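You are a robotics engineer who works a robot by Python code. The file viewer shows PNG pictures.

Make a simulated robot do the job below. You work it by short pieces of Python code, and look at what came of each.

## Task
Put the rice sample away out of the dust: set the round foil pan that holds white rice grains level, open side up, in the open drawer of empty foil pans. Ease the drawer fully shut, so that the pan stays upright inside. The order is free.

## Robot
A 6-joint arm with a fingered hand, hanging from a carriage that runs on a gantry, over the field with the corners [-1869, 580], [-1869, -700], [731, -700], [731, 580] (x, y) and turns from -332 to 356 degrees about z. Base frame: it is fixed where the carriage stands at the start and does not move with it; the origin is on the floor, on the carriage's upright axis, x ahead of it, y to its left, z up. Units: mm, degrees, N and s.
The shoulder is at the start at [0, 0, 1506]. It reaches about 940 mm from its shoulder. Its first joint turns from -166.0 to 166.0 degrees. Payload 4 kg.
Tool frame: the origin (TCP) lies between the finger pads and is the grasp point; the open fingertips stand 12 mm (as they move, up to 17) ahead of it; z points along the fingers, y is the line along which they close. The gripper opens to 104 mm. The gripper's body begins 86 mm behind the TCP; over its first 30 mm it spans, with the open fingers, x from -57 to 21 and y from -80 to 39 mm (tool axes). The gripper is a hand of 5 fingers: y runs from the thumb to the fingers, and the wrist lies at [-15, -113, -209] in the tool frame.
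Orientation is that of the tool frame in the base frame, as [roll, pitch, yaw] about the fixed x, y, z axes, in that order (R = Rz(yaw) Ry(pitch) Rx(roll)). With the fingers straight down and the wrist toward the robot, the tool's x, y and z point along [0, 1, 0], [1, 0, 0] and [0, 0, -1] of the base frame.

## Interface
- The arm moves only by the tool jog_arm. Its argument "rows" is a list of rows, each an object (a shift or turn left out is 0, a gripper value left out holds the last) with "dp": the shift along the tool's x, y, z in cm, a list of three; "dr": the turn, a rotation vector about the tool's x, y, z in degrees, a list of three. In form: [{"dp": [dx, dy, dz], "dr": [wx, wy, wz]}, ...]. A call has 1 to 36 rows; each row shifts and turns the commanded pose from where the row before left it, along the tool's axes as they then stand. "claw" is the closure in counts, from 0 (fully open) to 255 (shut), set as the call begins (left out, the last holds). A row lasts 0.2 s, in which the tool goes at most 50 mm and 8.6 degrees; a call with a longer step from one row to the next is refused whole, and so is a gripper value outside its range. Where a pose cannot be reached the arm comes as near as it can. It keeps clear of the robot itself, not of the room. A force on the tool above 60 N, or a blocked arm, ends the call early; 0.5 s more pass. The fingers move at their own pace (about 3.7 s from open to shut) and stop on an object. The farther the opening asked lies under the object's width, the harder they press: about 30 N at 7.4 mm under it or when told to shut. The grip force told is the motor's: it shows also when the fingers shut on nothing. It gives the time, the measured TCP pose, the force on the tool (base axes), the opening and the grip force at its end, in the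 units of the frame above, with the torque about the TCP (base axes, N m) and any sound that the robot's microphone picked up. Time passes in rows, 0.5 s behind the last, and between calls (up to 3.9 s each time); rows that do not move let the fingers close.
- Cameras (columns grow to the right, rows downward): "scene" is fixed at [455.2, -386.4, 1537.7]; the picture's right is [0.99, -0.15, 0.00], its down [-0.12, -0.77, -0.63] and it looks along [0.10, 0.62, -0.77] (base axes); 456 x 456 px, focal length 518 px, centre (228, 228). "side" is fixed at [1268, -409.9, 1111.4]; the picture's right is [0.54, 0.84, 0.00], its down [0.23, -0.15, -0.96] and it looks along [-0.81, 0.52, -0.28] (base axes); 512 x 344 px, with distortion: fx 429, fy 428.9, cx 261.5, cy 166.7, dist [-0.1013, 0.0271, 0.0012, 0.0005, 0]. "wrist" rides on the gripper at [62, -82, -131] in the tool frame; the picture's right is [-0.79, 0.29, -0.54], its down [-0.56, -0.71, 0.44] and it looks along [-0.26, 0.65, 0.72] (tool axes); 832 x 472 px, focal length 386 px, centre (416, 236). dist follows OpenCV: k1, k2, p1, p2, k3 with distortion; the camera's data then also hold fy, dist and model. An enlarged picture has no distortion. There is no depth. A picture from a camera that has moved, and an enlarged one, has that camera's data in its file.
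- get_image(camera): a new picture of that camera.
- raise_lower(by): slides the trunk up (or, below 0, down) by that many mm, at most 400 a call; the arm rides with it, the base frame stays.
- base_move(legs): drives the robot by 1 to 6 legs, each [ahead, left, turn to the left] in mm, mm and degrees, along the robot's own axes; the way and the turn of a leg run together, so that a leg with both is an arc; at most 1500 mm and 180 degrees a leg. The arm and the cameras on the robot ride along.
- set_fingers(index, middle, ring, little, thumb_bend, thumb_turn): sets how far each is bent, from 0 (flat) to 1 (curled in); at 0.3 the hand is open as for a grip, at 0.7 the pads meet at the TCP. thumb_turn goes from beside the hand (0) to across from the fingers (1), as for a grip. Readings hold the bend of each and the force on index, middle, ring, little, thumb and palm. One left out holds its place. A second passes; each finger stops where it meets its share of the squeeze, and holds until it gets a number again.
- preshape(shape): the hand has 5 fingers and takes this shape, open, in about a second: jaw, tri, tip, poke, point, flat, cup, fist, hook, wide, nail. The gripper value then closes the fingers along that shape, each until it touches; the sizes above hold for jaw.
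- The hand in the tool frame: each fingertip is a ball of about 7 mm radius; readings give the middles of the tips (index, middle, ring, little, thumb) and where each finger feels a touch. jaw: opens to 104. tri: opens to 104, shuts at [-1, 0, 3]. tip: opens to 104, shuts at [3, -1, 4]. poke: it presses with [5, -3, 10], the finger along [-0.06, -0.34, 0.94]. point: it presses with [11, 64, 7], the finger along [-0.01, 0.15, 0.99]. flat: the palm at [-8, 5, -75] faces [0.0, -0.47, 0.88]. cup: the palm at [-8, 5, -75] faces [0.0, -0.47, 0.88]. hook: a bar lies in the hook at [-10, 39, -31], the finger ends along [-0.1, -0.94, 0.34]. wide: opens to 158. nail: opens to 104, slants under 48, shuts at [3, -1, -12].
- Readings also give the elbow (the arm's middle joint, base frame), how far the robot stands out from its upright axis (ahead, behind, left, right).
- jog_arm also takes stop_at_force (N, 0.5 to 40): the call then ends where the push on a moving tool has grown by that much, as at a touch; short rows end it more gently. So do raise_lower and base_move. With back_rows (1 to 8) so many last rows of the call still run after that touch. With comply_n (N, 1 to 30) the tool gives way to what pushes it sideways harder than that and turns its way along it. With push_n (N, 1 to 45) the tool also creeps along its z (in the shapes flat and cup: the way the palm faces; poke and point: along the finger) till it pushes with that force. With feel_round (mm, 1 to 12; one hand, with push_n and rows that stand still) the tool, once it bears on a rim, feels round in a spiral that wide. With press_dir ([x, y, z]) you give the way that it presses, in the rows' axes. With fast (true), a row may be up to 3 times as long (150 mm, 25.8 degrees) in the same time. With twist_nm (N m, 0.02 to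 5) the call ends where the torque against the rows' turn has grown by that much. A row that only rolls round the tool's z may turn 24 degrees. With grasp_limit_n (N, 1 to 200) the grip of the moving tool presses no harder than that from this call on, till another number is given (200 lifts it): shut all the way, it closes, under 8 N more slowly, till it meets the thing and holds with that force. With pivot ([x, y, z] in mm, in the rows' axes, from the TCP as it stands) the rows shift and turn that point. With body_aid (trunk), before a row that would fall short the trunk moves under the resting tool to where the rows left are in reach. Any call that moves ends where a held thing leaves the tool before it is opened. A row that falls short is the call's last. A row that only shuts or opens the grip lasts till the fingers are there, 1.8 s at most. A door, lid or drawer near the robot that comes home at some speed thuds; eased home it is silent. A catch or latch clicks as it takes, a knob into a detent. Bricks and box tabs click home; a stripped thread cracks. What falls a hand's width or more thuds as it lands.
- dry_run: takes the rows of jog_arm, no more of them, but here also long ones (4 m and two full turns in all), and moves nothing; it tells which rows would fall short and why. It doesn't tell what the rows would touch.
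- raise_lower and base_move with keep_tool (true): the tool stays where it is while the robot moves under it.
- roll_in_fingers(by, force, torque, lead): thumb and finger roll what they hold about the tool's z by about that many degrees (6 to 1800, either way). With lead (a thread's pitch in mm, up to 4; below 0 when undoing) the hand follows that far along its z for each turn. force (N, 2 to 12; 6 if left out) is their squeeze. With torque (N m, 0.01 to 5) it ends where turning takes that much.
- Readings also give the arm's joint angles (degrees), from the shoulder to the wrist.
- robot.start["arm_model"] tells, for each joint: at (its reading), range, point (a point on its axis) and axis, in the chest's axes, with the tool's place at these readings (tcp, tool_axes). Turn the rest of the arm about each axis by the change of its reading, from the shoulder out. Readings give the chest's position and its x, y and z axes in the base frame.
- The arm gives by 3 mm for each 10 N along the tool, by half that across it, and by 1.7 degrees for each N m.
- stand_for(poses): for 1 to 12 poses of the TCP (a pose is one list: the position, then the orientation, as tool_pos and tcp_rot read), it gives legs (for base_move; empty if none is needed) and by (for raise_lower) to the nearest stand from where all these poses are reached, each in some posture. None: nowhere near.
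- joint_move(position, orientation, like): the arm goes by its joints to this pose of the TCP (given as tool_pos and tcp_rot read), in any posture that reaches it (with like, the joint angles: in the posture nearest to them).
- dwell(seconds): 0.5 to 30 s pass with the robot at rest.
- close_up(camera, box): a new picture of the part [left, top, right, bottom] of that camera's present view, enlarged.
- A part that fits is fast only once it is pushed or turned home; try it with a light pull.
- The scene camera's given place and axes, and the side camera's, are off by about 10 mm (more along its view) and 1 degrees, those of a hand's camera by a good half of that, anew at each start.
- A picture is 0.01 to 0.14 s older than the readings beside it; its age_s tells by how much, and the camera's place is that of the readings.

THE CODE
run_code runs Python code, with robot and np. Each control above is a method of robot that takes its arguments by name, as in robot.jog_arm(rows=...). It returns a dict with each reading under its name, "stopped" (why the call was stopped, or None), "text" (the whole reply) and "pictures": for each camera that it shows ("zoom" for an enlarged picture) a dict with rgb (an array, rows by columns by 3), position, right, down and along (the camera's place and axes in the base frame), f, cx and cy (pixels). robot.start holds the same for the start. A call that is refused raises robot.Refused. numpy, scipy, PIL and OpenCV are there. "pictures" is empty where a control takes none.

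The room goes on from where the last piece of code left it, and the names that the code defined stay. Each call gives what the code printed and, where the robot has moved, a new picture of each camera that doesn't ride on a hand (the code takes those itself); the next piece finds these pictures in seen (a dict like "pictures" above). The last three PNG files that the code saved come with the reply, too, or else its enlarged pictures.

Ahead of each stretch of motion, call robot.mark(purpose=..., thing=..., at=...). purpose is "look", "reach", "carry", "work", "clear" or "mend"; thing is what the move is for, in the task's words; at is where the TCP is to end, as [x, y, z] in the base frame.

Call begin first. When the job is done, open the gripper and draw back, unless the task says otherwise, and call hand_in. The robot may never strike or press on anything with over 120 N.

Request:
begin()

```text
The code runs in /workdir/runs/start0.
time_s: 0.0
tool_pos: [343.1, -173.8, 973.8]
tcp_rot: [179.9, 0.1, 89.9]
ft_force: [0.5, 0.8, 0.2]
moment: [0.01, -0.04, -0.04]
finger_gap: 103.6
gripper_force: 0.2
shape: jaw
bend: [0.3, 0.3, 0.3, 0.3, 0.3, 0.98]
finger forces: [0.2, 0.0, 0.1, 0.1, 0.0, 0.0]
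fingertips: [[10.8, 58.4, 3.0], [-9.6, 59.8, 4.2], [-30.4, 58.7, 0.8], [-54.9, 54.5, -18.4], [0.1, -58.5, 2.3]]
joint angles: [54.3, -0.4, 0.0, 110.8, -83.7, -60.6, 34.8]
elbow: [19.1, -32.3, 1129.0]
trunk travel left (down, up): [-456.0, 142.0]
robot x, y, heading: [2.9, -1.8, 0.1]
stands out: [420.0, 99.0, 99.0, 287.0]
chest position: [-0.7, -0.4, 1505.8]
chest axes: [[1.0, 0.0, 0.0], [0.0, 1.0, 0.0], [0.0, 0.0, 1.0]]
at 0 s; pictures: scene, side
```

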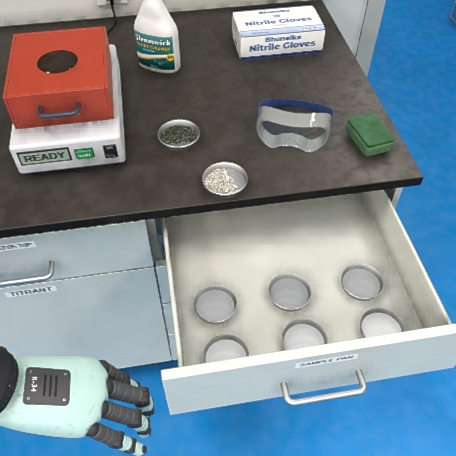

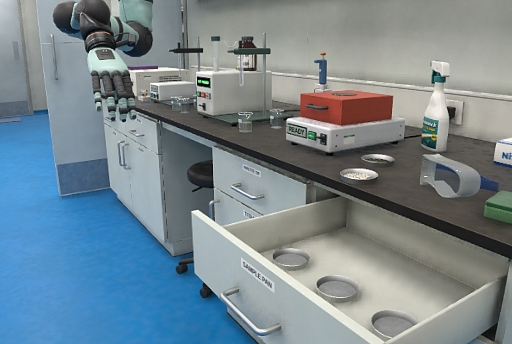

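```python
import json
from PIL import Image
s=robot.start
print({k:v for k,v in s.items() if k not in('pictures','text')})
for k,p in s['pictures'].items():
    print(k,{a:b for a,b in p.items() if a!='rgb'})
z1=robot.close_up(camera='scene',box=[150,105,264,219])['pictures']['zoom']
z2=robot.close_up(camera='side',box=[320,135,410,195])['pictures']['zoom']
w=robot.get_image(camera='wrist')['pictures']['wrist']
for n,p in (('z1',z1),('z2',z2),('w',w)):
    print(n,p['rgb'].shape,{a:b for a,b in p.items() if a!='rgb'})
    Image.fromarray(p['rgb']).save(n+'.png')
```

```text
{'stopped': None, 'time_s': 0.0, 'tool_pos': [343.1, -173.8, 973.8], 'tcp_rot': [179.9, 0.1, 89.9], 'ft_force': [0.5, 0.8, 0.2], 'moment': [0.01, -0.04, -0.04], 'finger_gap': 103.6, 'gripper_force': 0.2, 'shape': 'jaw', 'bend': [0.3, 0.3, 0.3, 0.3, 0.3, 0.98], 'finger forces': [0.2, 0.0, 0.1, 0.1, 0.0, 0.0], 'fingertips': [[10.8, 58.4, 3.0], [-9.6, 59.8, 4.2], [-30.4, 58.7, 0.8], [-54.9, 54.5, -18.4], [0.1, -58.5, 2.3]], 'joint angles': [54.3, -0.4, 0.0, 110.8, -83.7, -60.6, 34.8], 'elbow': [19.1, -32.3, 1129.0], 'trunk travel left (down, up)': [-456.0, 142.0], 'robot x, y, heading': [2.9, -1.8, 0.1], 'stands out': [420.0, 99.0, 99.0, 287.0], 'chest position': [-0.7, -0.4, 1505.8], 'chest axes': [[1.0, 0.0, 0.0], [0.0, 1.0, 0.0], [0.0, 0.0, 1.0]], 'arm_model': {'at': [54.31, -0.4, 0.0, 110.76, -83.65, -60.61, 34.78], 'range': [[-164.0, 164.0], [-66.0, 124.0], [0.0, 0.0], [2.0, 147.0], [-84.0, 84.0], [-115.0, 115.0], [-172.0, 172.0]], 'point': [[0.0, 0.0, 102.8], [0.0, 0.0, 0.0], [-0.5, 0.6, -112.7], [20.4, -28.3, -376.1], [162.5, -226.2, -325.7], [230.3, -187.5, -322.7], [272.5, -187.7, -378.6]], 'axis': [[0.0, 0.0, -1.0], [-0.8122, -0.5834, 0.0], [0.0, 0.0, 0.0], [-0.8122, -0.5834, 0.0], [0.203, -0.2826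, -0.9375], [0.4538, -0.8213, 0.3458], [0.6027, -0.003, -0.7979]], 'slides': [False, False, False, False, False, False, False], 'tcp': [344.0, -173.2, -531.9], 'tool_axes': [[0.0017, 1.0, -0.0024], [1.0, -0.0017, 0.0012], [0.0012, -0.0024, -1.0]]}}
scene {'position': array([ 455.2, -386.4, 1537.7]), 'right': array([ 0.9883, -0.1528,  0.    ]), 'down': array([-0.1184, -0.7657, -0.6323]), 'along': array([ 0.0966,  0.6248, -0.7748]), 'f': 517.5, 'cx': 228.0, 'cy': 228.0, 'age_s': 0.026}
wrist {'position': array([ 261.6, -112. , 1106.7]), 'right': array([ 0.2862, -0.7882,  0.5447]), 'down': array([-0.7062, -0.5578, -0.4361]), 'along': array([ 0.6476, -0.2599, -0.7163]), 'f': 385.9, 'cx': 416.0, 'cy': 236.0, 'age_s': 0.037}
side {'position': array([1268. , -409.9, 1111.4]), 'right': array([0.5439, 0.8392, 0.    ]), 'down': array([ 0.2309, -0.1497, -0.9614]), 'along': array([-0.8068,  0.5229, -0.2752]), 'f': 429.0, 'cx': 261.5, 'cy': 166.7, 'fy': 428.9, 'dist': array([-0.1013,  0.0271,  0.0012,  0.0005,  0.    ]), 'model': 'radial', 'age_s': 0.034}
z1 (456, 456, 3) {'position': array([ 455.2, -386.4, 1537.7]), 'right': array([ 0.9883, -0.1528,  0.    ]), 'down': array([-0.1184, -0.7657, -0.6323]), 'along': array([ 0.0966,  0.6248, -0.7748]), 'f': 2070.2, 'cx': 312.0, 'cy': 492.0, 'age_s': 0.026}
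z2 (346, 512, 3) {'position': array([1268. , -409.9, 1111.4]), 'right': array([0.5439, 0.8392, 0.    ]), 'down': array([ 0.2309, -0.1497, -0.9614]), 'along': array([-0.8068,  0.5229, -0.2752]), 'f': 2393.3, 'cx': -326.7, 'cy': 182.9, 'age_s': 0.034}
w (472, 832, 3) {'position': array([ 261.6, -112. , 1106.7]), 'right': array([ 0.2862, -0.7882,  0.5447]), 'down': array([-0.7062, -0.5578, -0.4361]), 'along': array([ 0.6476, -0.2599, -0.7163]), 'f': 385.9, 'cx': 416.0, 'cy': 236.0, 'age_s': 0.037}
at 0 s; pictures: z1.png, z2.png, w.png
```

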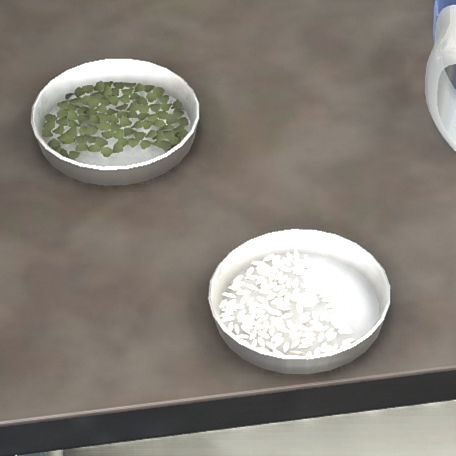

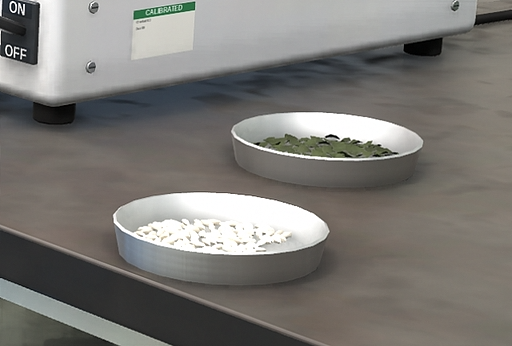

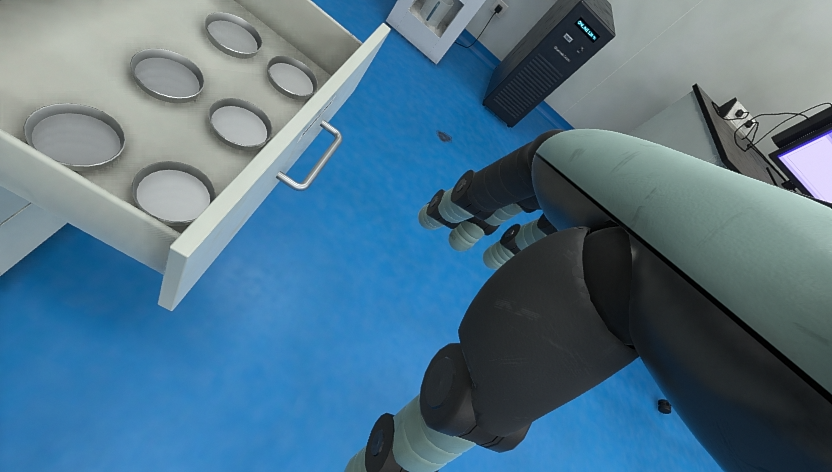

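```python
def zoom(cam,box,name=None):
    p=robot.close_up(camera=cam,box=box)['pictures']['zoom']
    if name: Image.fromarray(p['rgb']).save(name+'.png')
    return p
def up(p,name,k=2):
    im=Image.fromarray(p['rgb']); im.resize((im.width*k,im.height*k),Image.LANCZOS).save(name+'.png')
S=robot.get_image(camera='scene')['pictures']['scene']
D=robot.get_image(camera='side')['pictures']['side']
W0=w
za=zoom('scene',[140,140,456,456]); up(za,'za')
zb=zoom('side',[180,120,512,344]); up(zb,'zb')
zc=zoom('wrist',[0,0,564,320]); up(zc,'zc',1)
for p in (za,zb,zc): print(p['rgb'].shape,p['f'],p['cx'],p['cy'])
```

```text
(456, 456, 3) 746.8 127.0 127.0
(346, 512, 3) 632.8 123.5 71.6
(472, 832, 3) 569.3 613.6 348.1
at 0 s; pictures: za.png, zb.png, zc.png
```

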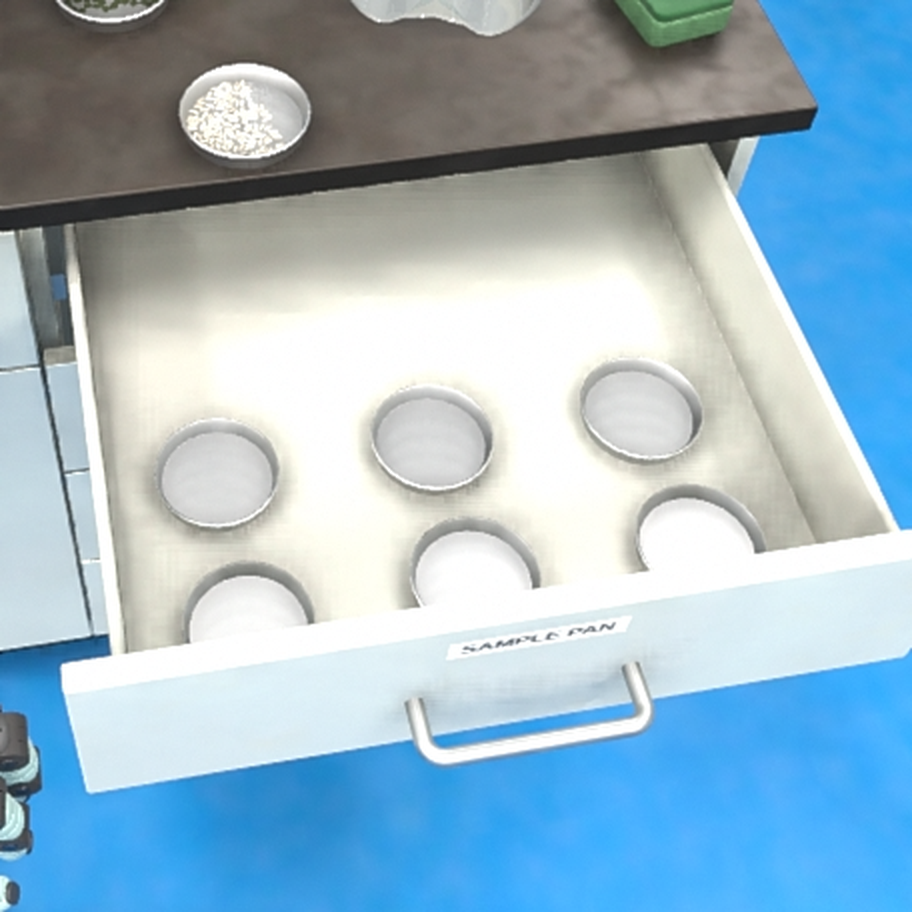

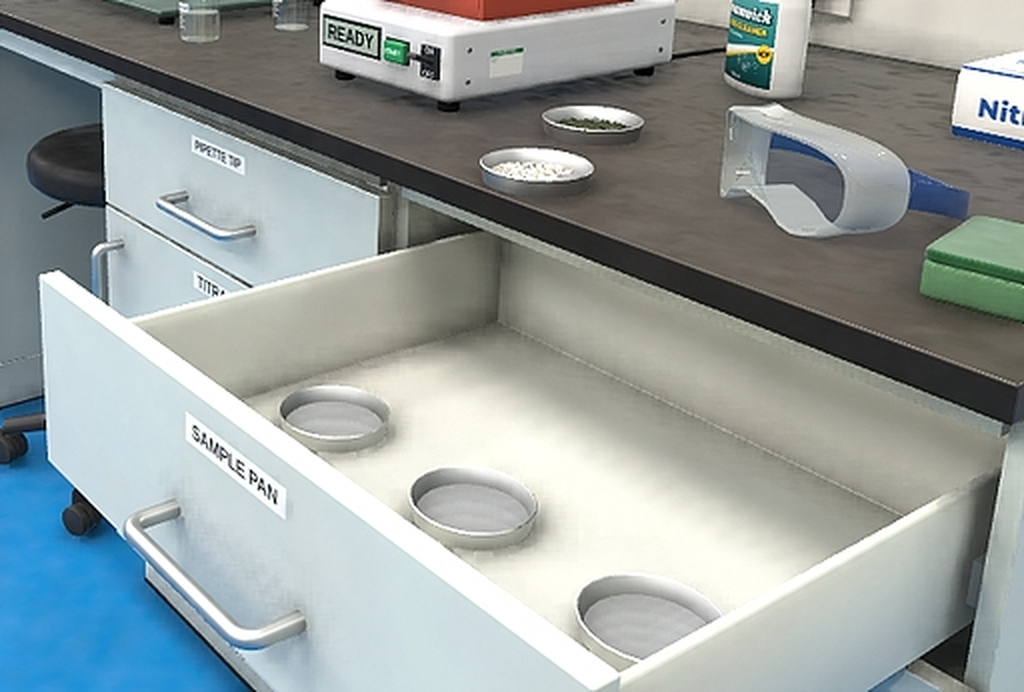

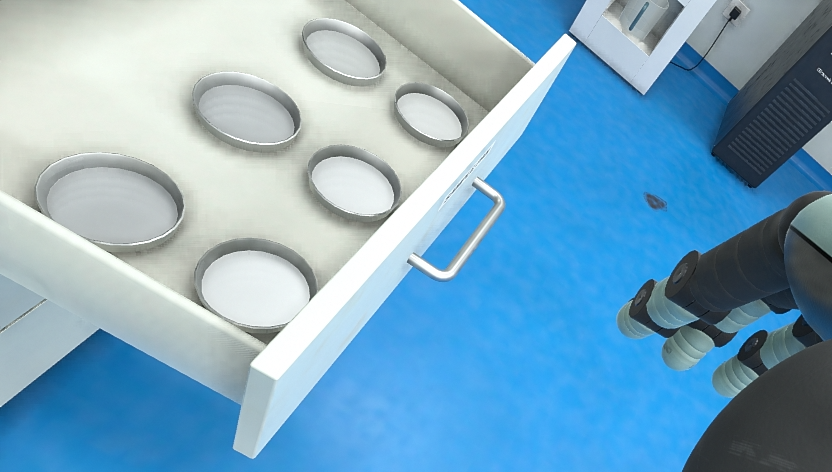

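```python
np.set_printoptions(precision=1,suppress=True)
def ray(p,u,v):
    d=p['along']+p['right']*(u-p['cx'])/p['f']+p['down']*(v-p['cy'])/p.get('fy',p['f'])
    return np.array(p['position'],float),d/np.linalg.norm(d)
def tri(*rs):
    A=np.zeros((3,3));b=np.zeros(3)
    for o,d in rs:
        M=np.eye(3)-np.outer(d,d);A+=M;b+=M@o
    x=np.linalg.solve(A,b)
    return x,[round(float(np.linalg.norm(np.cross(x-o,d))),1) for o,d in rs]
def onz(r,z):
    o,d=r; return o+d*(z-o[2])/d[2]
def proj(p,X):
    X=np.atleast_2d(X)-p['position']
    z=X@p['along']
    return np.stack([p['cx']+p['f']*(X@p['right'])/z,p['cy']+p['f']*(X@p['down'])/z],1)
A=lambda u,v:ray(za,u/2,v/2)
B=lambda u,v:ray(zb,u/2,v/2)
C=lambda u,v:ray(zc,u,v)
pts={
'rice':[ray(z1,299.5,294.5),ray(z2,221,223)],
'green':[ray(z1,115.5,114),ray(z2,327,135)],
'panBL':[A(217,473),B(334,411),C(110,199)],
'panBM':[A(432,437),B(472,500),C(246,108)],
'panBR':[A(642,409),C(344,49)],
'panFL':[A(250,622),C(255,283)],
'frontTL_outer':[A(64,693),B(40,275),C(275,380)],
'frontTL_inner':[A(62,664),B(58,270),C(251,364)],
'frontBL_outer':[A(88,792),B(49,459),C(253,459)],
'handleL':[A(413,704),B(176,509),C(411,259)],
'handleR':[A(631,667),B(300,622),C(476,182)],
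'benchcorner':[A(817,108),B(1024,388)],
}
for k,v in pts.items(): print(k,*tri(*v))
print()
for k,v in pts.items():
    if len(v)==3: print(k,tri(v[0],v[1]),tri(v[0],v[2]),tri(v[1],v[2]))
```

```text
rice [560.4 331.1 806.6] [1.9, 1.9]
green [483.4 481.  806.9] [2.7, 2.7]
panBL [519.5 157.1 616.8] [7.4, 2.9, 6.7]
panBM [678.3 162.3 616.3] [8.9, 3.5, 7.6]
panBR [818.2 148.1 639.9] [4.9, 4.9]
panFL [516.3  30.2 641.2] [3.8, 3.8]
frontTL_outer [407.3 -46.  744.3] [7.1, 3.3, 6.4]
frontTL_inner [407.7 -30.3 745.5] [7.8, 3.4, 6.6]
frontBL_outer [407.7 -45.8 584.4] [8.9, 3.5, 7.6]
handleL [614.5 -45.6 647.8] [9.6, 4.5, 8.7]
handleR [755.3 -44.  647.8] [10.7, 4.9, 9.7]
benchcorner [966.1 295.8 785.1] [3.8, 3.8]

panBL (array([513.6, 165.1, 610.4]), [0.3, 0.3]) (array([511.2, 142.1, 642.4]), [3.7, 3.7]) (array([524.7, 154.2, 616.8]), [2.2, 2.2])
panBM (array([672.9, 172.2, 607.7]), [0.9, 0.9]) (array([664.7, 148.1, 640.9]), [4.4, 4.4]) (array([684.5, 158.3, 616.6]), [1.6, 1.6])
frontTL_outer (array([401.7, -40.1, 739. ]), [2.1, 2.1]) (array([402.7, -53. , 767.5]), [2.8, 2.8]) (array([412.2, -49. , 742.6]), [2.3, 2.3])
frontTL_inner (array([401.7, -24. , 740.1]), [2.7, 2.7]) (array([402.9, -38.1, 770.1]), [3.3, 3.3]) (array([412.8, -33.6, 743.7]), [2.0, 2.0])
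frontBL_outer (array([401.1, -38.8, 576.8]), [3.0, 3.0]) (array([402.6, -54.4, 621.5]), [2.8, 2.8]) (array([412.7, -49.6, 583.3]), [2.8, 2.8])
handleL (array([609.1, -37.4, 639.1]), [2.6, 2.6]) (array([602. , -52.6, 673.8]), [4.4, 4.4]) (array([621.5, -50.2, 647. ]), [3.0, 3.0])
handleR (array([751. , -34.6, 637.8]), [3.0, 3.0]) (array([738.2, -50.8, 672.7]), [5.5, 5.5]) (array([763.1, -49.8, 647.9]), [3.0, 3.0])
at 0 s; pictures: none, as the robot has not moved
```

```python
from scipy.spatial.transform import Rotation as Rot
from PIL import ImageDraw
def RR(rpy): return Rot.from_euler('xyz',rpy,degrees=True).as_matrix()
def tips_base(st): return np.array(st['tool_pos'])+np.array(st['fingertips'])@RR(st['tcp_rot']).T
T0=tips_base(s); print(T0)
def mark_img(p,X,name,k=2,r=None):
    im=Image.fromarray(p['rgb']); im=im.resize((im.width*k,im.height*k),Image.LANCZOS); d=ImageDraw.Draw(im)
    X=np.atleast_2d(X)
    for x,(u,v) in zip(X,proj(p,X)*k):
        d.line([u-4,v,u+4,v],fill='red');d.line([u,v-4,u,v+4],fill='red')
        if r:
            rr=k*p['f']*r/((x-p['position'])@p['along']); d.ellipse([u-rr,v-rr,u+rr,v+rr],outline='red')
    im.save(name+'.png')
ha=zoom('scene',[80,356,180,456]); mark_img(ha,T0,'ha',r=7)
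hb=zoom('side',[65,65,165,132]); mark_img(hb,T0,'hb',r=7)
hc=zoom('wrist',[380,165,590,284]); mark_img(hc,T0,'hc',1,r=7)
```

```text
[[ 401.5 -163.1  970.9]
 [ 402.9 -183.5  969.7]
 [ 401.7 -204.3  973.2]
 [ 397.5 -228.8  992.4]
 [ 284.6 -173.6  971.4]]
at 0 s; pictures: ha.png, hb.png, hc.png
```

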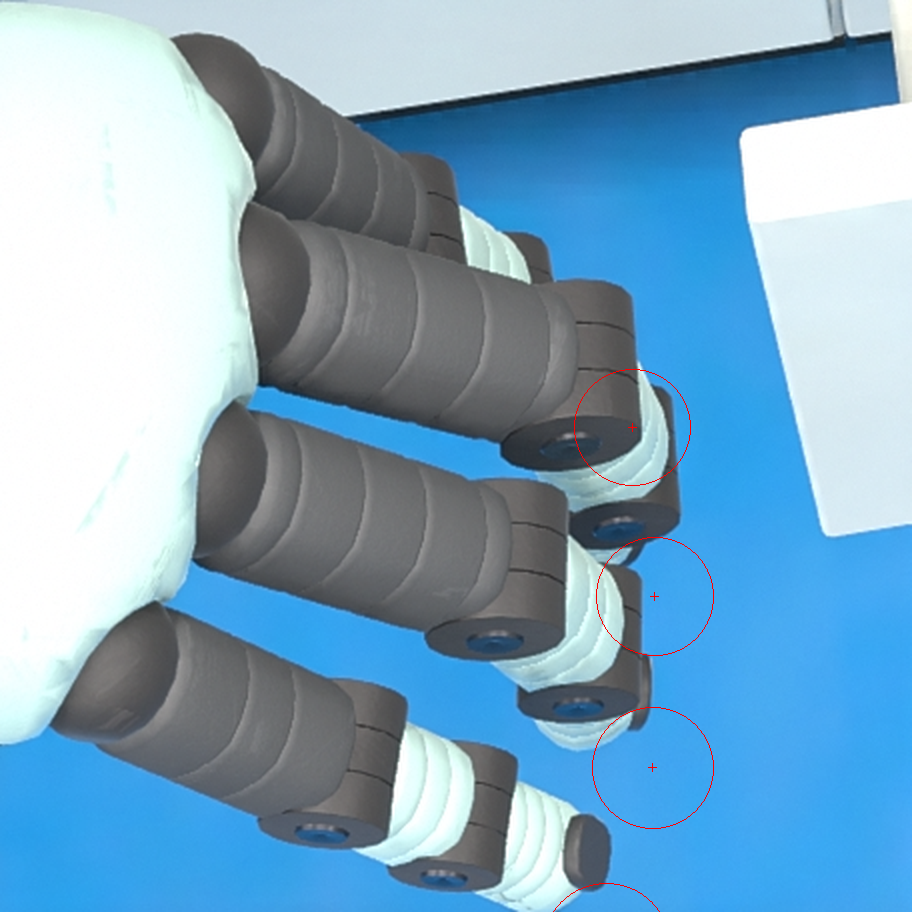

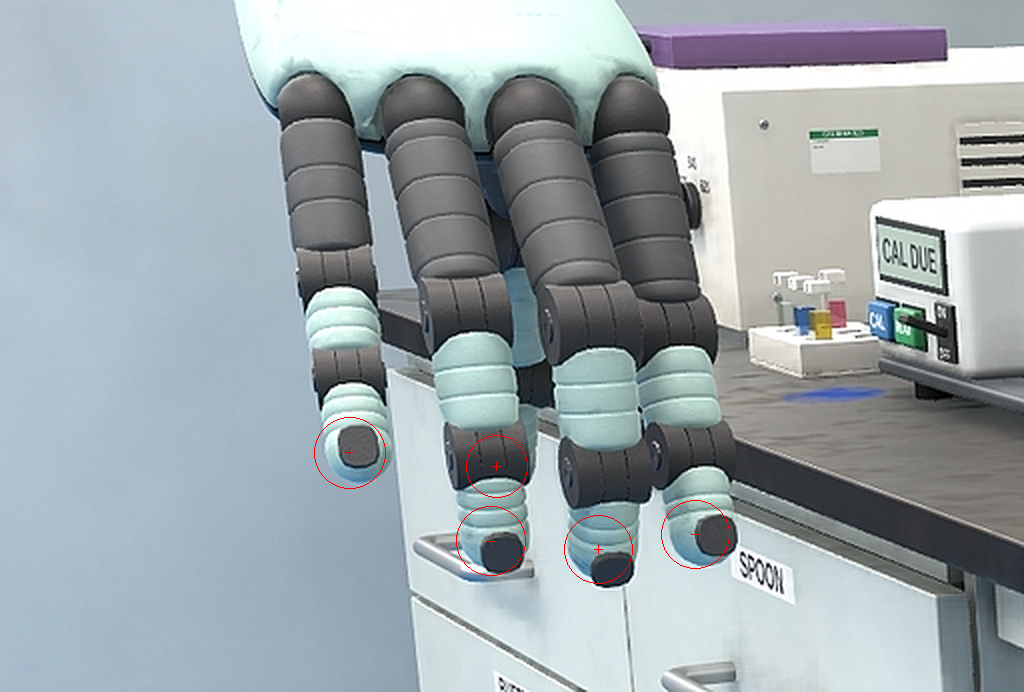

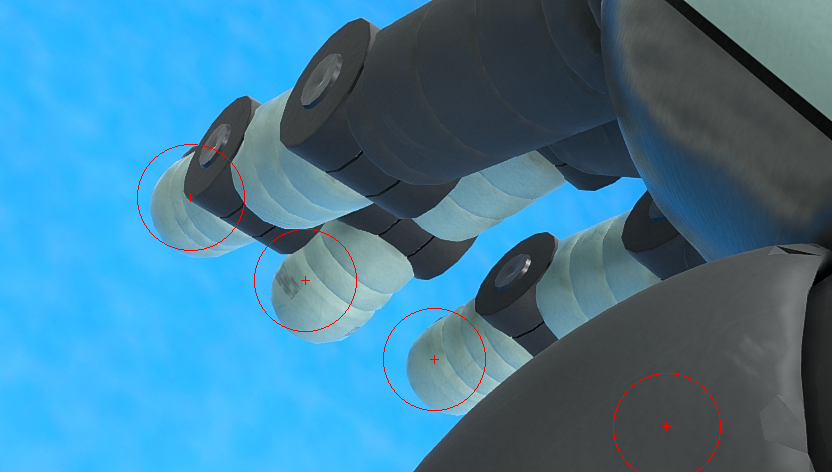

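```python
zd=zoom('side',[290,160,400,234]); up(zd,'zd')
ze=zoom('side',[185,200,365,321]); up(ze,'ze')
zf=zoom('side',[400,200,512,344]); up(zf,'zf')
for p in (zd,ze,zf): print(p['rgb'].shape,p['f'],p['cx'],p['cy'])
```

```text
(346, 512, 3) 1967.4 -131.0 32.3
(346, 512, 3) 1198.6 217.3 -93.1
(346, 512, 3) 974.4 -118.6 -76.3
at 0 s; pictures: zd.png, ze.png, zf.png
```

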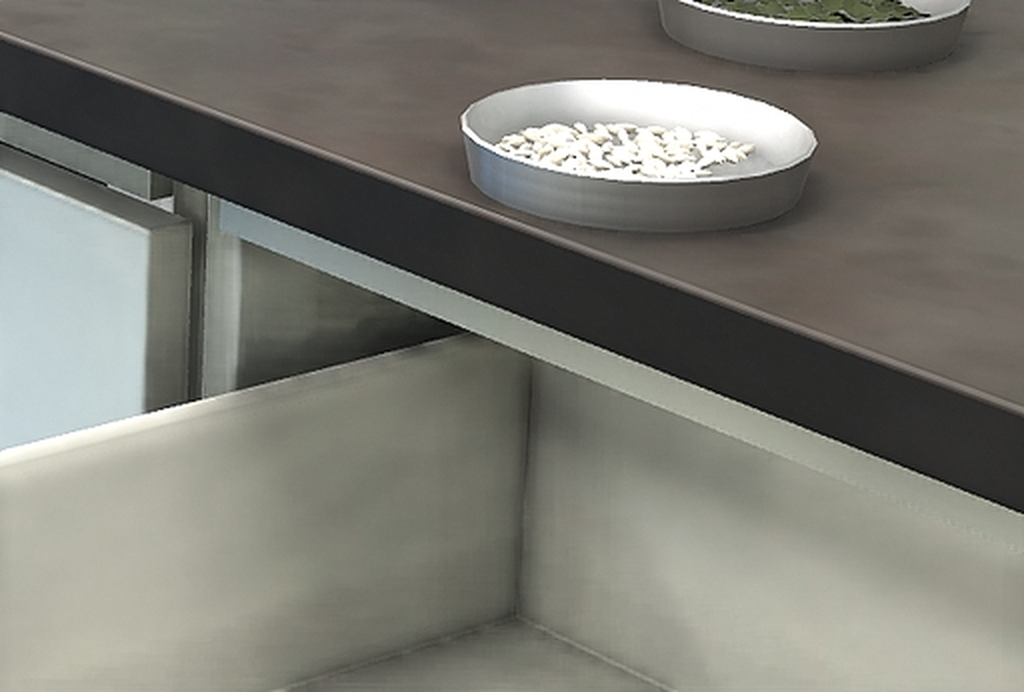

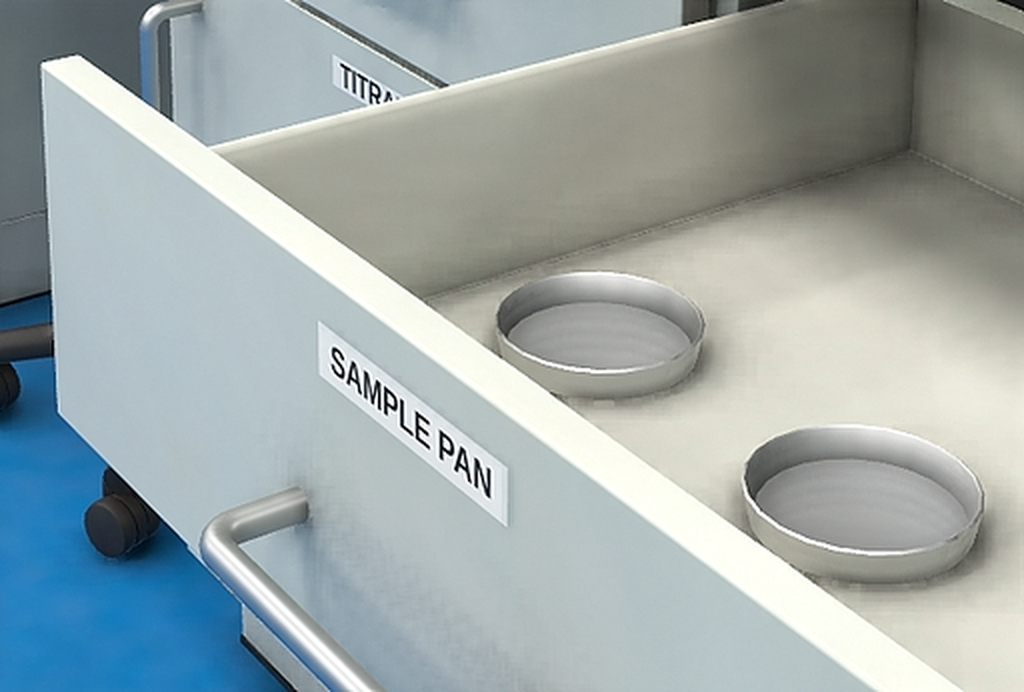

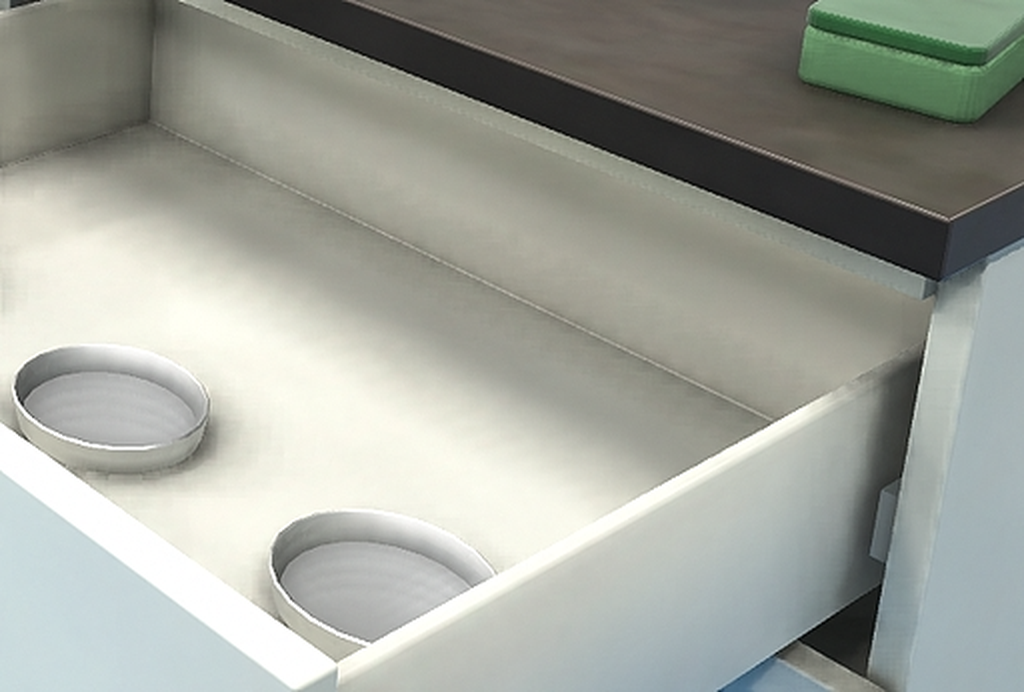

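```python
zg=zoom('scene',[150,270,300,420]); up(zg,'zg')
zh=zoom('scene',[266,240,456,430]); up(zh,'zh')
zi=zoom('scene',[240,40,440,240]); up(zi,'zi')
```

```text
at 0 s; pictures: zg.png, zh.png, zi.png
```

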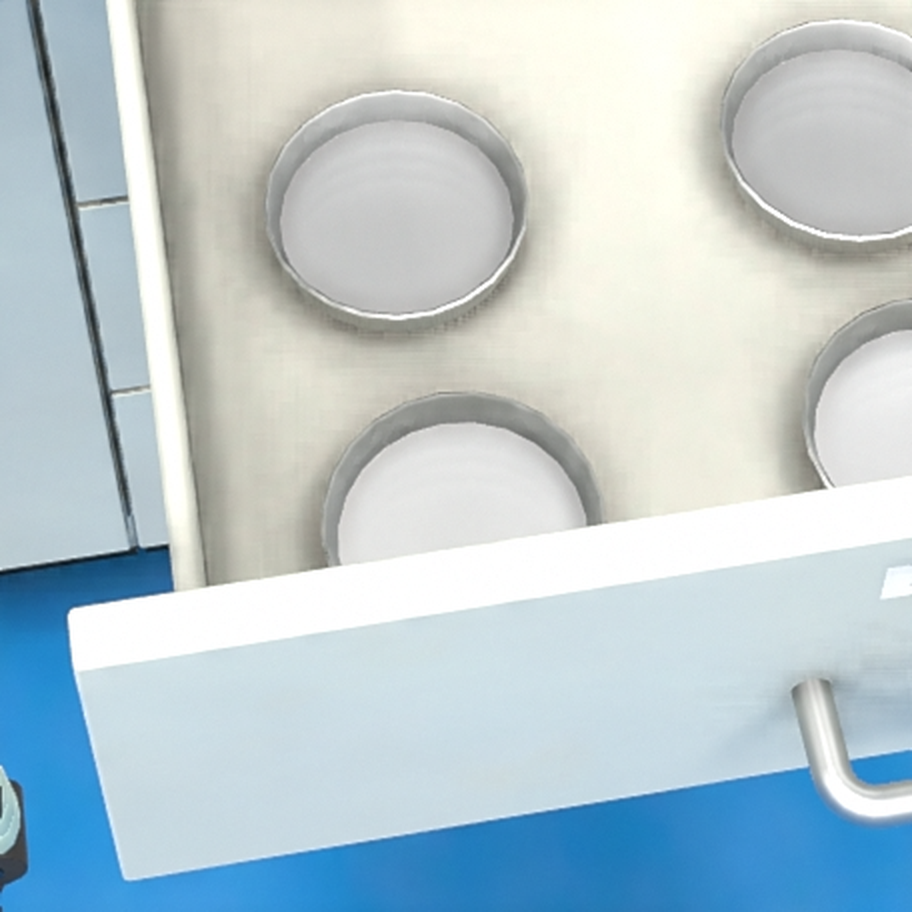

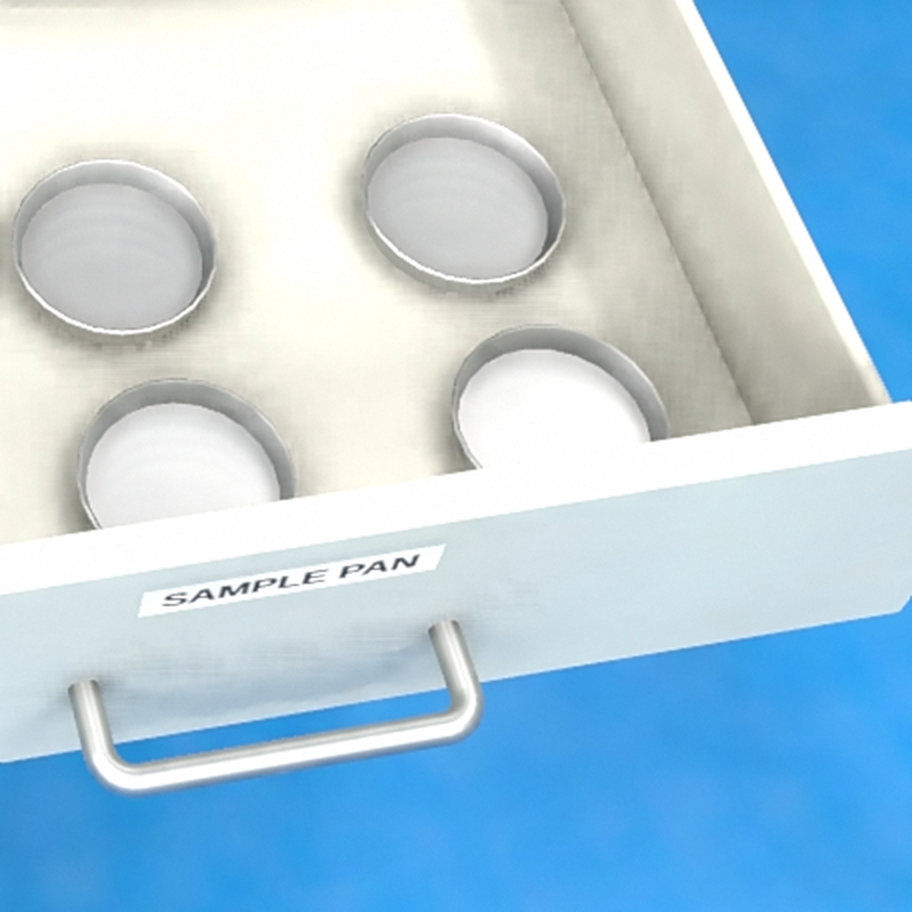

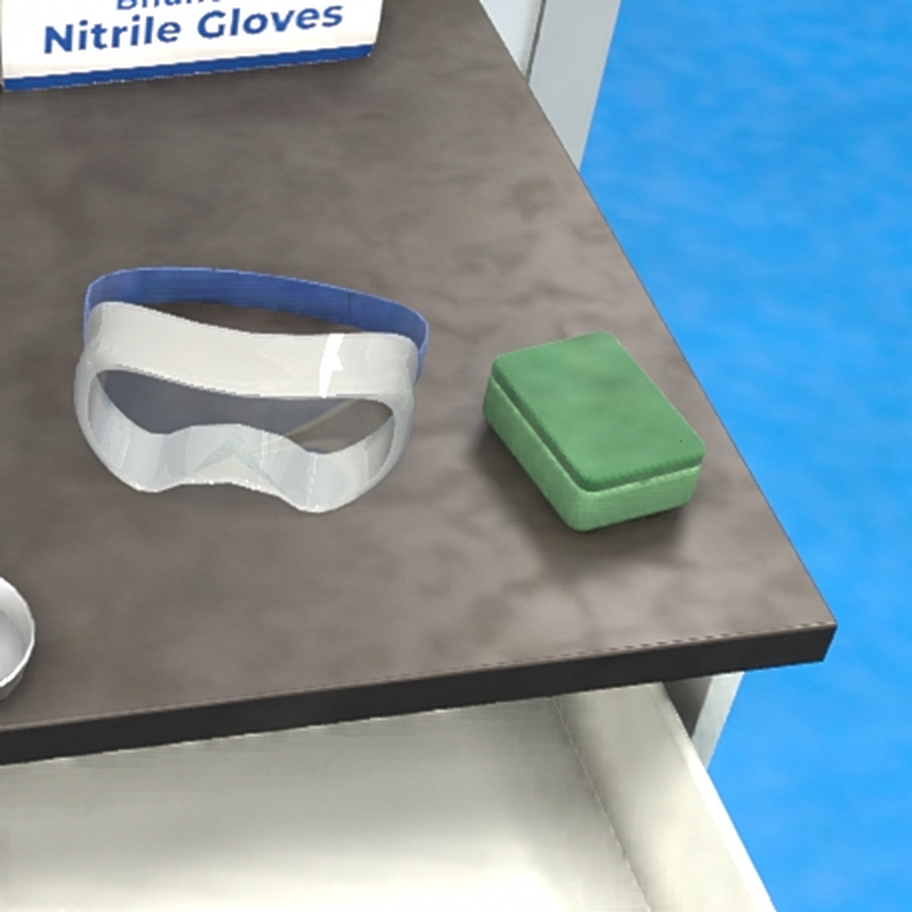

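```python
from scipy.optimize import least_squares
# each picture gets a cam tag and (for wrist) tool rot
for p in (z1,za,zg,zh,zi,ha,S): p['cam']='scene'
for p in (z2,zb,zd,ze,zf,hb): p['cam']='side'
for p in (zc,hc,w): p['cam']='wrist'
def corr(p,c):
    # c: 3 pos (camera axes), 3 rotvec deg (camera axes)
    M=np.stack([p['right'],p['down'],p['along']],1)
    M2=M@Rot.from_rotvec(np.radians(c[3:6])).as_matrix()
    q={k:v for k,v in p.items()}
    q['position']=p['position']+M@c[:3]; q['right'],q['down'],q['along']=M2.T
    return q
P0=dict(psi=0,xl=405,xr=960,yo=-42,yi=-24,zt=742,zb=580,ye=290,zc=790,zcu=765,xe=966,
        lx0=630,lx1=735,lz0=700,lz1=725,hx0=612,hx1=752,hz=645,zfl=600,ybk=350,xli=435,xri=930,
        rx=560,ry=331,gx=483,gy=481,ph=15,pr=45,prb=41,
        blx=515,bly=160,bmx=675,bmy=165,brx=835,bry=165,flx=520,fly=50,fmx=680,fmy=55,frx=840,fry=55)
obs=[] # (pic,u,v,fn,sigma) points
lines=[] # (pic,u,v,fn(point),axis,sigma)
circ=[] # (pic,u,v,fn(center,r),sigma)
def Wp(P,x,y,z):
    a=np.radians(P['psi']);x-=680;y-=290
    return np.array([680+x*np.cos(a)-y*np.sin(a),290+x*np.sin(a)+y*np.cos(a),z])
def F(a,b,c): return lambda P:Wp(P,P[a],P[b],P[c])
def add(fn,*os):
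    for p,u,v,k in os: obs.append((p,u/k,v/k,fn,1.0))
add(F('xl','yo','zt'),(zg,76,671,2),(ze,41,64,2),(zc,275,380,1))
add(F('xl','yi','zt'),(zg,67,609,2),(ze,78,54,2),(zc,250,364,1))
add(F('xl','yo','zb'),(zg,124,881,2),(ze,58,412,2),(zc,253,460,1))
add(F('xl','yi','zb'),(zc,233,448,1))
add(F('xr','yo','zb'),(zh,901,611,2))
add(F('xr','yo','zt'),(zc,576,42,1))
add(F('xr','yi','zt'),(zc,565,33,1))
add(F('lx0','yo','lz1'),(zh,143,592,2),(ze,318,321,2))
add(F('lx0','yo','lz0'),(zh,138,617,2),(ze,319,374,2))
add(F('lx1','yo','lz1'),(zh,446,544,2),(ze,508,467,2))
add(F('lx1','yo','lz0'),(zh,435,569,2),(ze,507,527,2))
add(F('xe','ye','zc'),(zi,836,625,2),(zf,948,220,2))
add(F('xe','ye','zcu'),(zi,824,660,2),(zf,941,282,2))
add(F('xli','ybk','zfl'),(zd,518,616,2))
def addl(fn,ax,*os):
    for p,u,v,k in os: lines.append((p,u/k,v/k,fn,ax,1.0))
addl(F('xe','ye','zc'),0,(zi,0,730,2),(z1,0,424,1),(z1,456,369,1),(zd,0,35,2),(zd,1024,409,2),(zb,0,0+3,2))
lines.pop()
addl(F('xe','ye','zc'),1,(zi,481,0,2),(zf,1024,182,2))
addl(F('xl','yo','zt'),0,(zh,912,449,2),(zh,0,596,2),(ze,872,692,2),(zf,293,690,2))
addl(F('xl','yi','zt'),0,(zh,912,401,2),(zf,335,661,2))
addl(F('xli','ybk','zfl'),0,(zf,770,420,2))
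addl(F('xli','ybk','zfl'),1,(ze,430,298,2))
addl(F('xri','ybk','zfl'),1,(zh,563,0,2),(zh,750,422,2),(zi,555,700,2))
def Cc(a,b,base,top=True): return lambda P:(np.array([P[a],P[b],P[base]+(P['ph'] if top else 0)]),P['pr'] if top else P['prb'])
def addc(fn,p,k,*uv):
    for u,v in uv: circ.append((p,u/k,v/k,fn,1.0))
addc(Cc('rx','ry','zc'),z1,1,(208.5,294),(390.5,296),(298,229),(300,361))
addc(Cc('rx','ry','zc'),zd,2,(461,121),(819,141),(610,79),(660,183))
addc(Cc('rx','ry','zc',0),zd,2,(660,232),(500,203),(780,213))
addc(Cc('rx','ry','zc',0),z1,1,(300,374))
addc(Cc('gx','gy','zc'),z1,1,(31,117),(200,111),(117,59),(113,170))
addc(Cc('gx','gy','zc'),z2,1,(231,130),(424,141),(310,111.5),(345,160))
addc(Cc('blx','bly','zfl'),zg,2,(266,208),(528,204),(397,89),(397,321))
addc(Cc('blx','bly','zfl'),ze,2,(495,320),(707,323),(595,271),(605,374))
addc(Cc('blx','bly','zfl'),zc,1,(35,192),(185,206),(95,152),(122,246))
addc(Cc('bmx','bmy','zfl'),zh,2,(12,243),(217,250),(107,158),(122,336))
addc(Cc('bmx','bmy','zfl'),ze,2,(741,480),(986,498),(845,424),(880,556))
addc(Cc('bmx','bmy','zfl'),zc,1,(192,96),(301,120),(225,71),(267,145))
addc(Cc('brx','bry','zfl'),zh,2,(361,190),(566,208),(445,113),(480,285))
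addc(Cc('brx','bry','zfl'),zf,2,(269,560),(355,509))
addc(Cc('brx','bry','zfl'),zc,1,(302,36),(386,63),(324,18),(363,80))
addc(Cc('flx','fly','zfl'),zg,2,(323,525),(462,391),(602,515))
addc(Cc('flx','fly','zfl'),zc,1,(194,277),(247,237),(317,287),(260,329))
addc(Cc('fmx','fmy','zfl'),zh,2,(77,468),(175,378),(296,478))
addc(Cc('fmx','fmy','zfl'),zc,1,(307,170),(338,144),(401,191),(370,216))
addc(Cc('frx','fry','zfl'),zh,2,(451,405),(540,324),(668,425))
addc(Cc('frx','fry','zfl'),zc,1,(394,99),(414,82),(468,126),(448,142))
fix=lambda X:(lambda P:X)
for i,(u,v) in zip(range(4),[(701,533),(603,549),(493,540),(356,450)]): obs.append((hb,u/2,v/2,fix(T0[i]),2.5))
for i,(u,v) in zip((2,3),[(585,690),(545,860)]): obs.append((ha,u/2,v/2,fix(T0[i]),6))
for i,(u,v) in zip(range(3),[(205,204),(324,292),(459,365)]): obs.append((hc,u,v,fix(T0[i]),8))
th=np.linspace(0,2*np.pi,181)
def resid(x,keys,detail=False):
    P=dict(zip(keys,x[18:])); cc=dict(scene=x[:6],side=x[6:12],wrist=x[12:18]); cache={}
    def cp(p):
        if id(p) not in cache: cache[id(p)]=corr(p,cc[p['cam']])
        return cache[id(p)]
    r=[]
    for p,u,v,fn,sg in obs: r+=list((proj(cp(p),fn(P))[0]-[u,v])/sg)
    for p,u,v,fn,ax,sg in lines:
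        a=np.radians(P['psi']); d=[np.array([np.cos(a),np.sin(a),0]),np.array([-np.sin(a),np.cos(a),0]),np.array([0,0,1.])][ax]
        q=cp(p); n=np.cross(fn(P)-q['position'],d); nc=np.array([n@q['right'],n@q['down'],n@q['along']])
        r.append((nc[0]*(u-q['cx'])+nc[1]*(v-q['cy'])+nc[2]*q['f'])/np.hypot(nc[0],nc[1])/sg)
    for p,u,v,fn,sg in circ:
        c,rad=fn(P); q=cp(p); X=onz(ray(q,u,v),c[2]); e=(X-c)/np.linalg.norm(X-c); t=np.array([-e[1],e[0],0])
        a,b=proj(q,[c+rad*e,c+rad*e+t*0.1]); tt=(b-a)/np.linalg.norm(b-a)
        r.append(((u-a[0])*tt[1]-(v-a[1])*tt[0])/sg)
    r+=list(x[:6]/[7,7,12,.7,.7,.7])+list(x[6:12]/[7,7,12,.7,.7,.7])+list(x[12:18]/[4,4,6,.4,.4,.4])
    return np.array(r)
def solve():
    global P,CC,sol
    keys=list(P0); x0=np.r_[np.zeros(18),[P0[k] for k in keys]]
    sol=least_squares(resid,x0,args=(keys,),loss='soft_l1',f_scale=2)
    sd=np.sqrt(np.diag(np.linalg.pinv(sol.jac.T@sol.jac)))
    P=dict(zip(keys,sol.x[18:])); CC=dict(scene=sol.x[:6],side=sol.x[6:12],wrist=sol.x[12:18])
    print({k:np.round(v,2).tolist() for k,v in CC.items()}); print(', '.join(f'{k}={P[k]:.1f}±{e:.1f}' for k,e in zip(keys,sd[18:])))
    print('rms',np.sqrt(np.mean(sol.fun**2)),'max',np.abs(sol.fun).max(),np.argmax(np.abs(sol.fun)))
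solve()
```

```text
code7:101: RuntimeWarning: invalid value encountered in sqrt
  sd=np.sqrt(np.diag(np.linalg.pinv(sol.jac.T@sol.jac)))
{'scene': [5.15, 2.26, -10.03, -0.25, 0.49, 0.19], 'side': [1.64, 1.55, 4.38, 0.01, -0.27, 0.27], 'wrist': [-2.29, -0.58, 0.88, 0.05, 0.06, 0.05]}
psi=0.4±0.3, xl=409.4±2.5, xr=966.4±5.7, yo=-48.9±1.8, yi=-31.4±1.9, zt=743.4±2.1, zb=584.6±3.4, ye=266.8±4.1, zc=796.8±1.9, zcu=773.8±2.2, xe=971.4±5.6, lx0=632.2±3.3, lx1=742.6±4.0, lz0=705.7±2.4, lz1=725.8±2.3, hx0=752.1±0.0, hx1=752.7±0.0, hz=666.6±nan, zfl=604.3±3.3, ybk=410.5±5.6, xli=443.9±3.3, xri=930.6±5.4, rx=571.8±3.1, ry=314.7±4.4, gx=495.8±3.4, gy=462.2±5.7, ph=14.7±0.6, pr=44.9±0.4, prb=40.5±0.9, blx=525.7±2.3, bly=150.5±3.1, bmx=684.0±3.2, bmy=154.9±3.3, brx=842.4±4.4, bry=154.7±3.6, flx=529.5±2.0, fly=33.0±2.2, fmx=687.3±3.0, fmy=42.6±2.5, frx=846.8±4.2, fry=42.8±2.9
rms 0.5264529919011874 max 2.3808778712930234 4
at 0 s; pictures: none, as the robot has not moved
```

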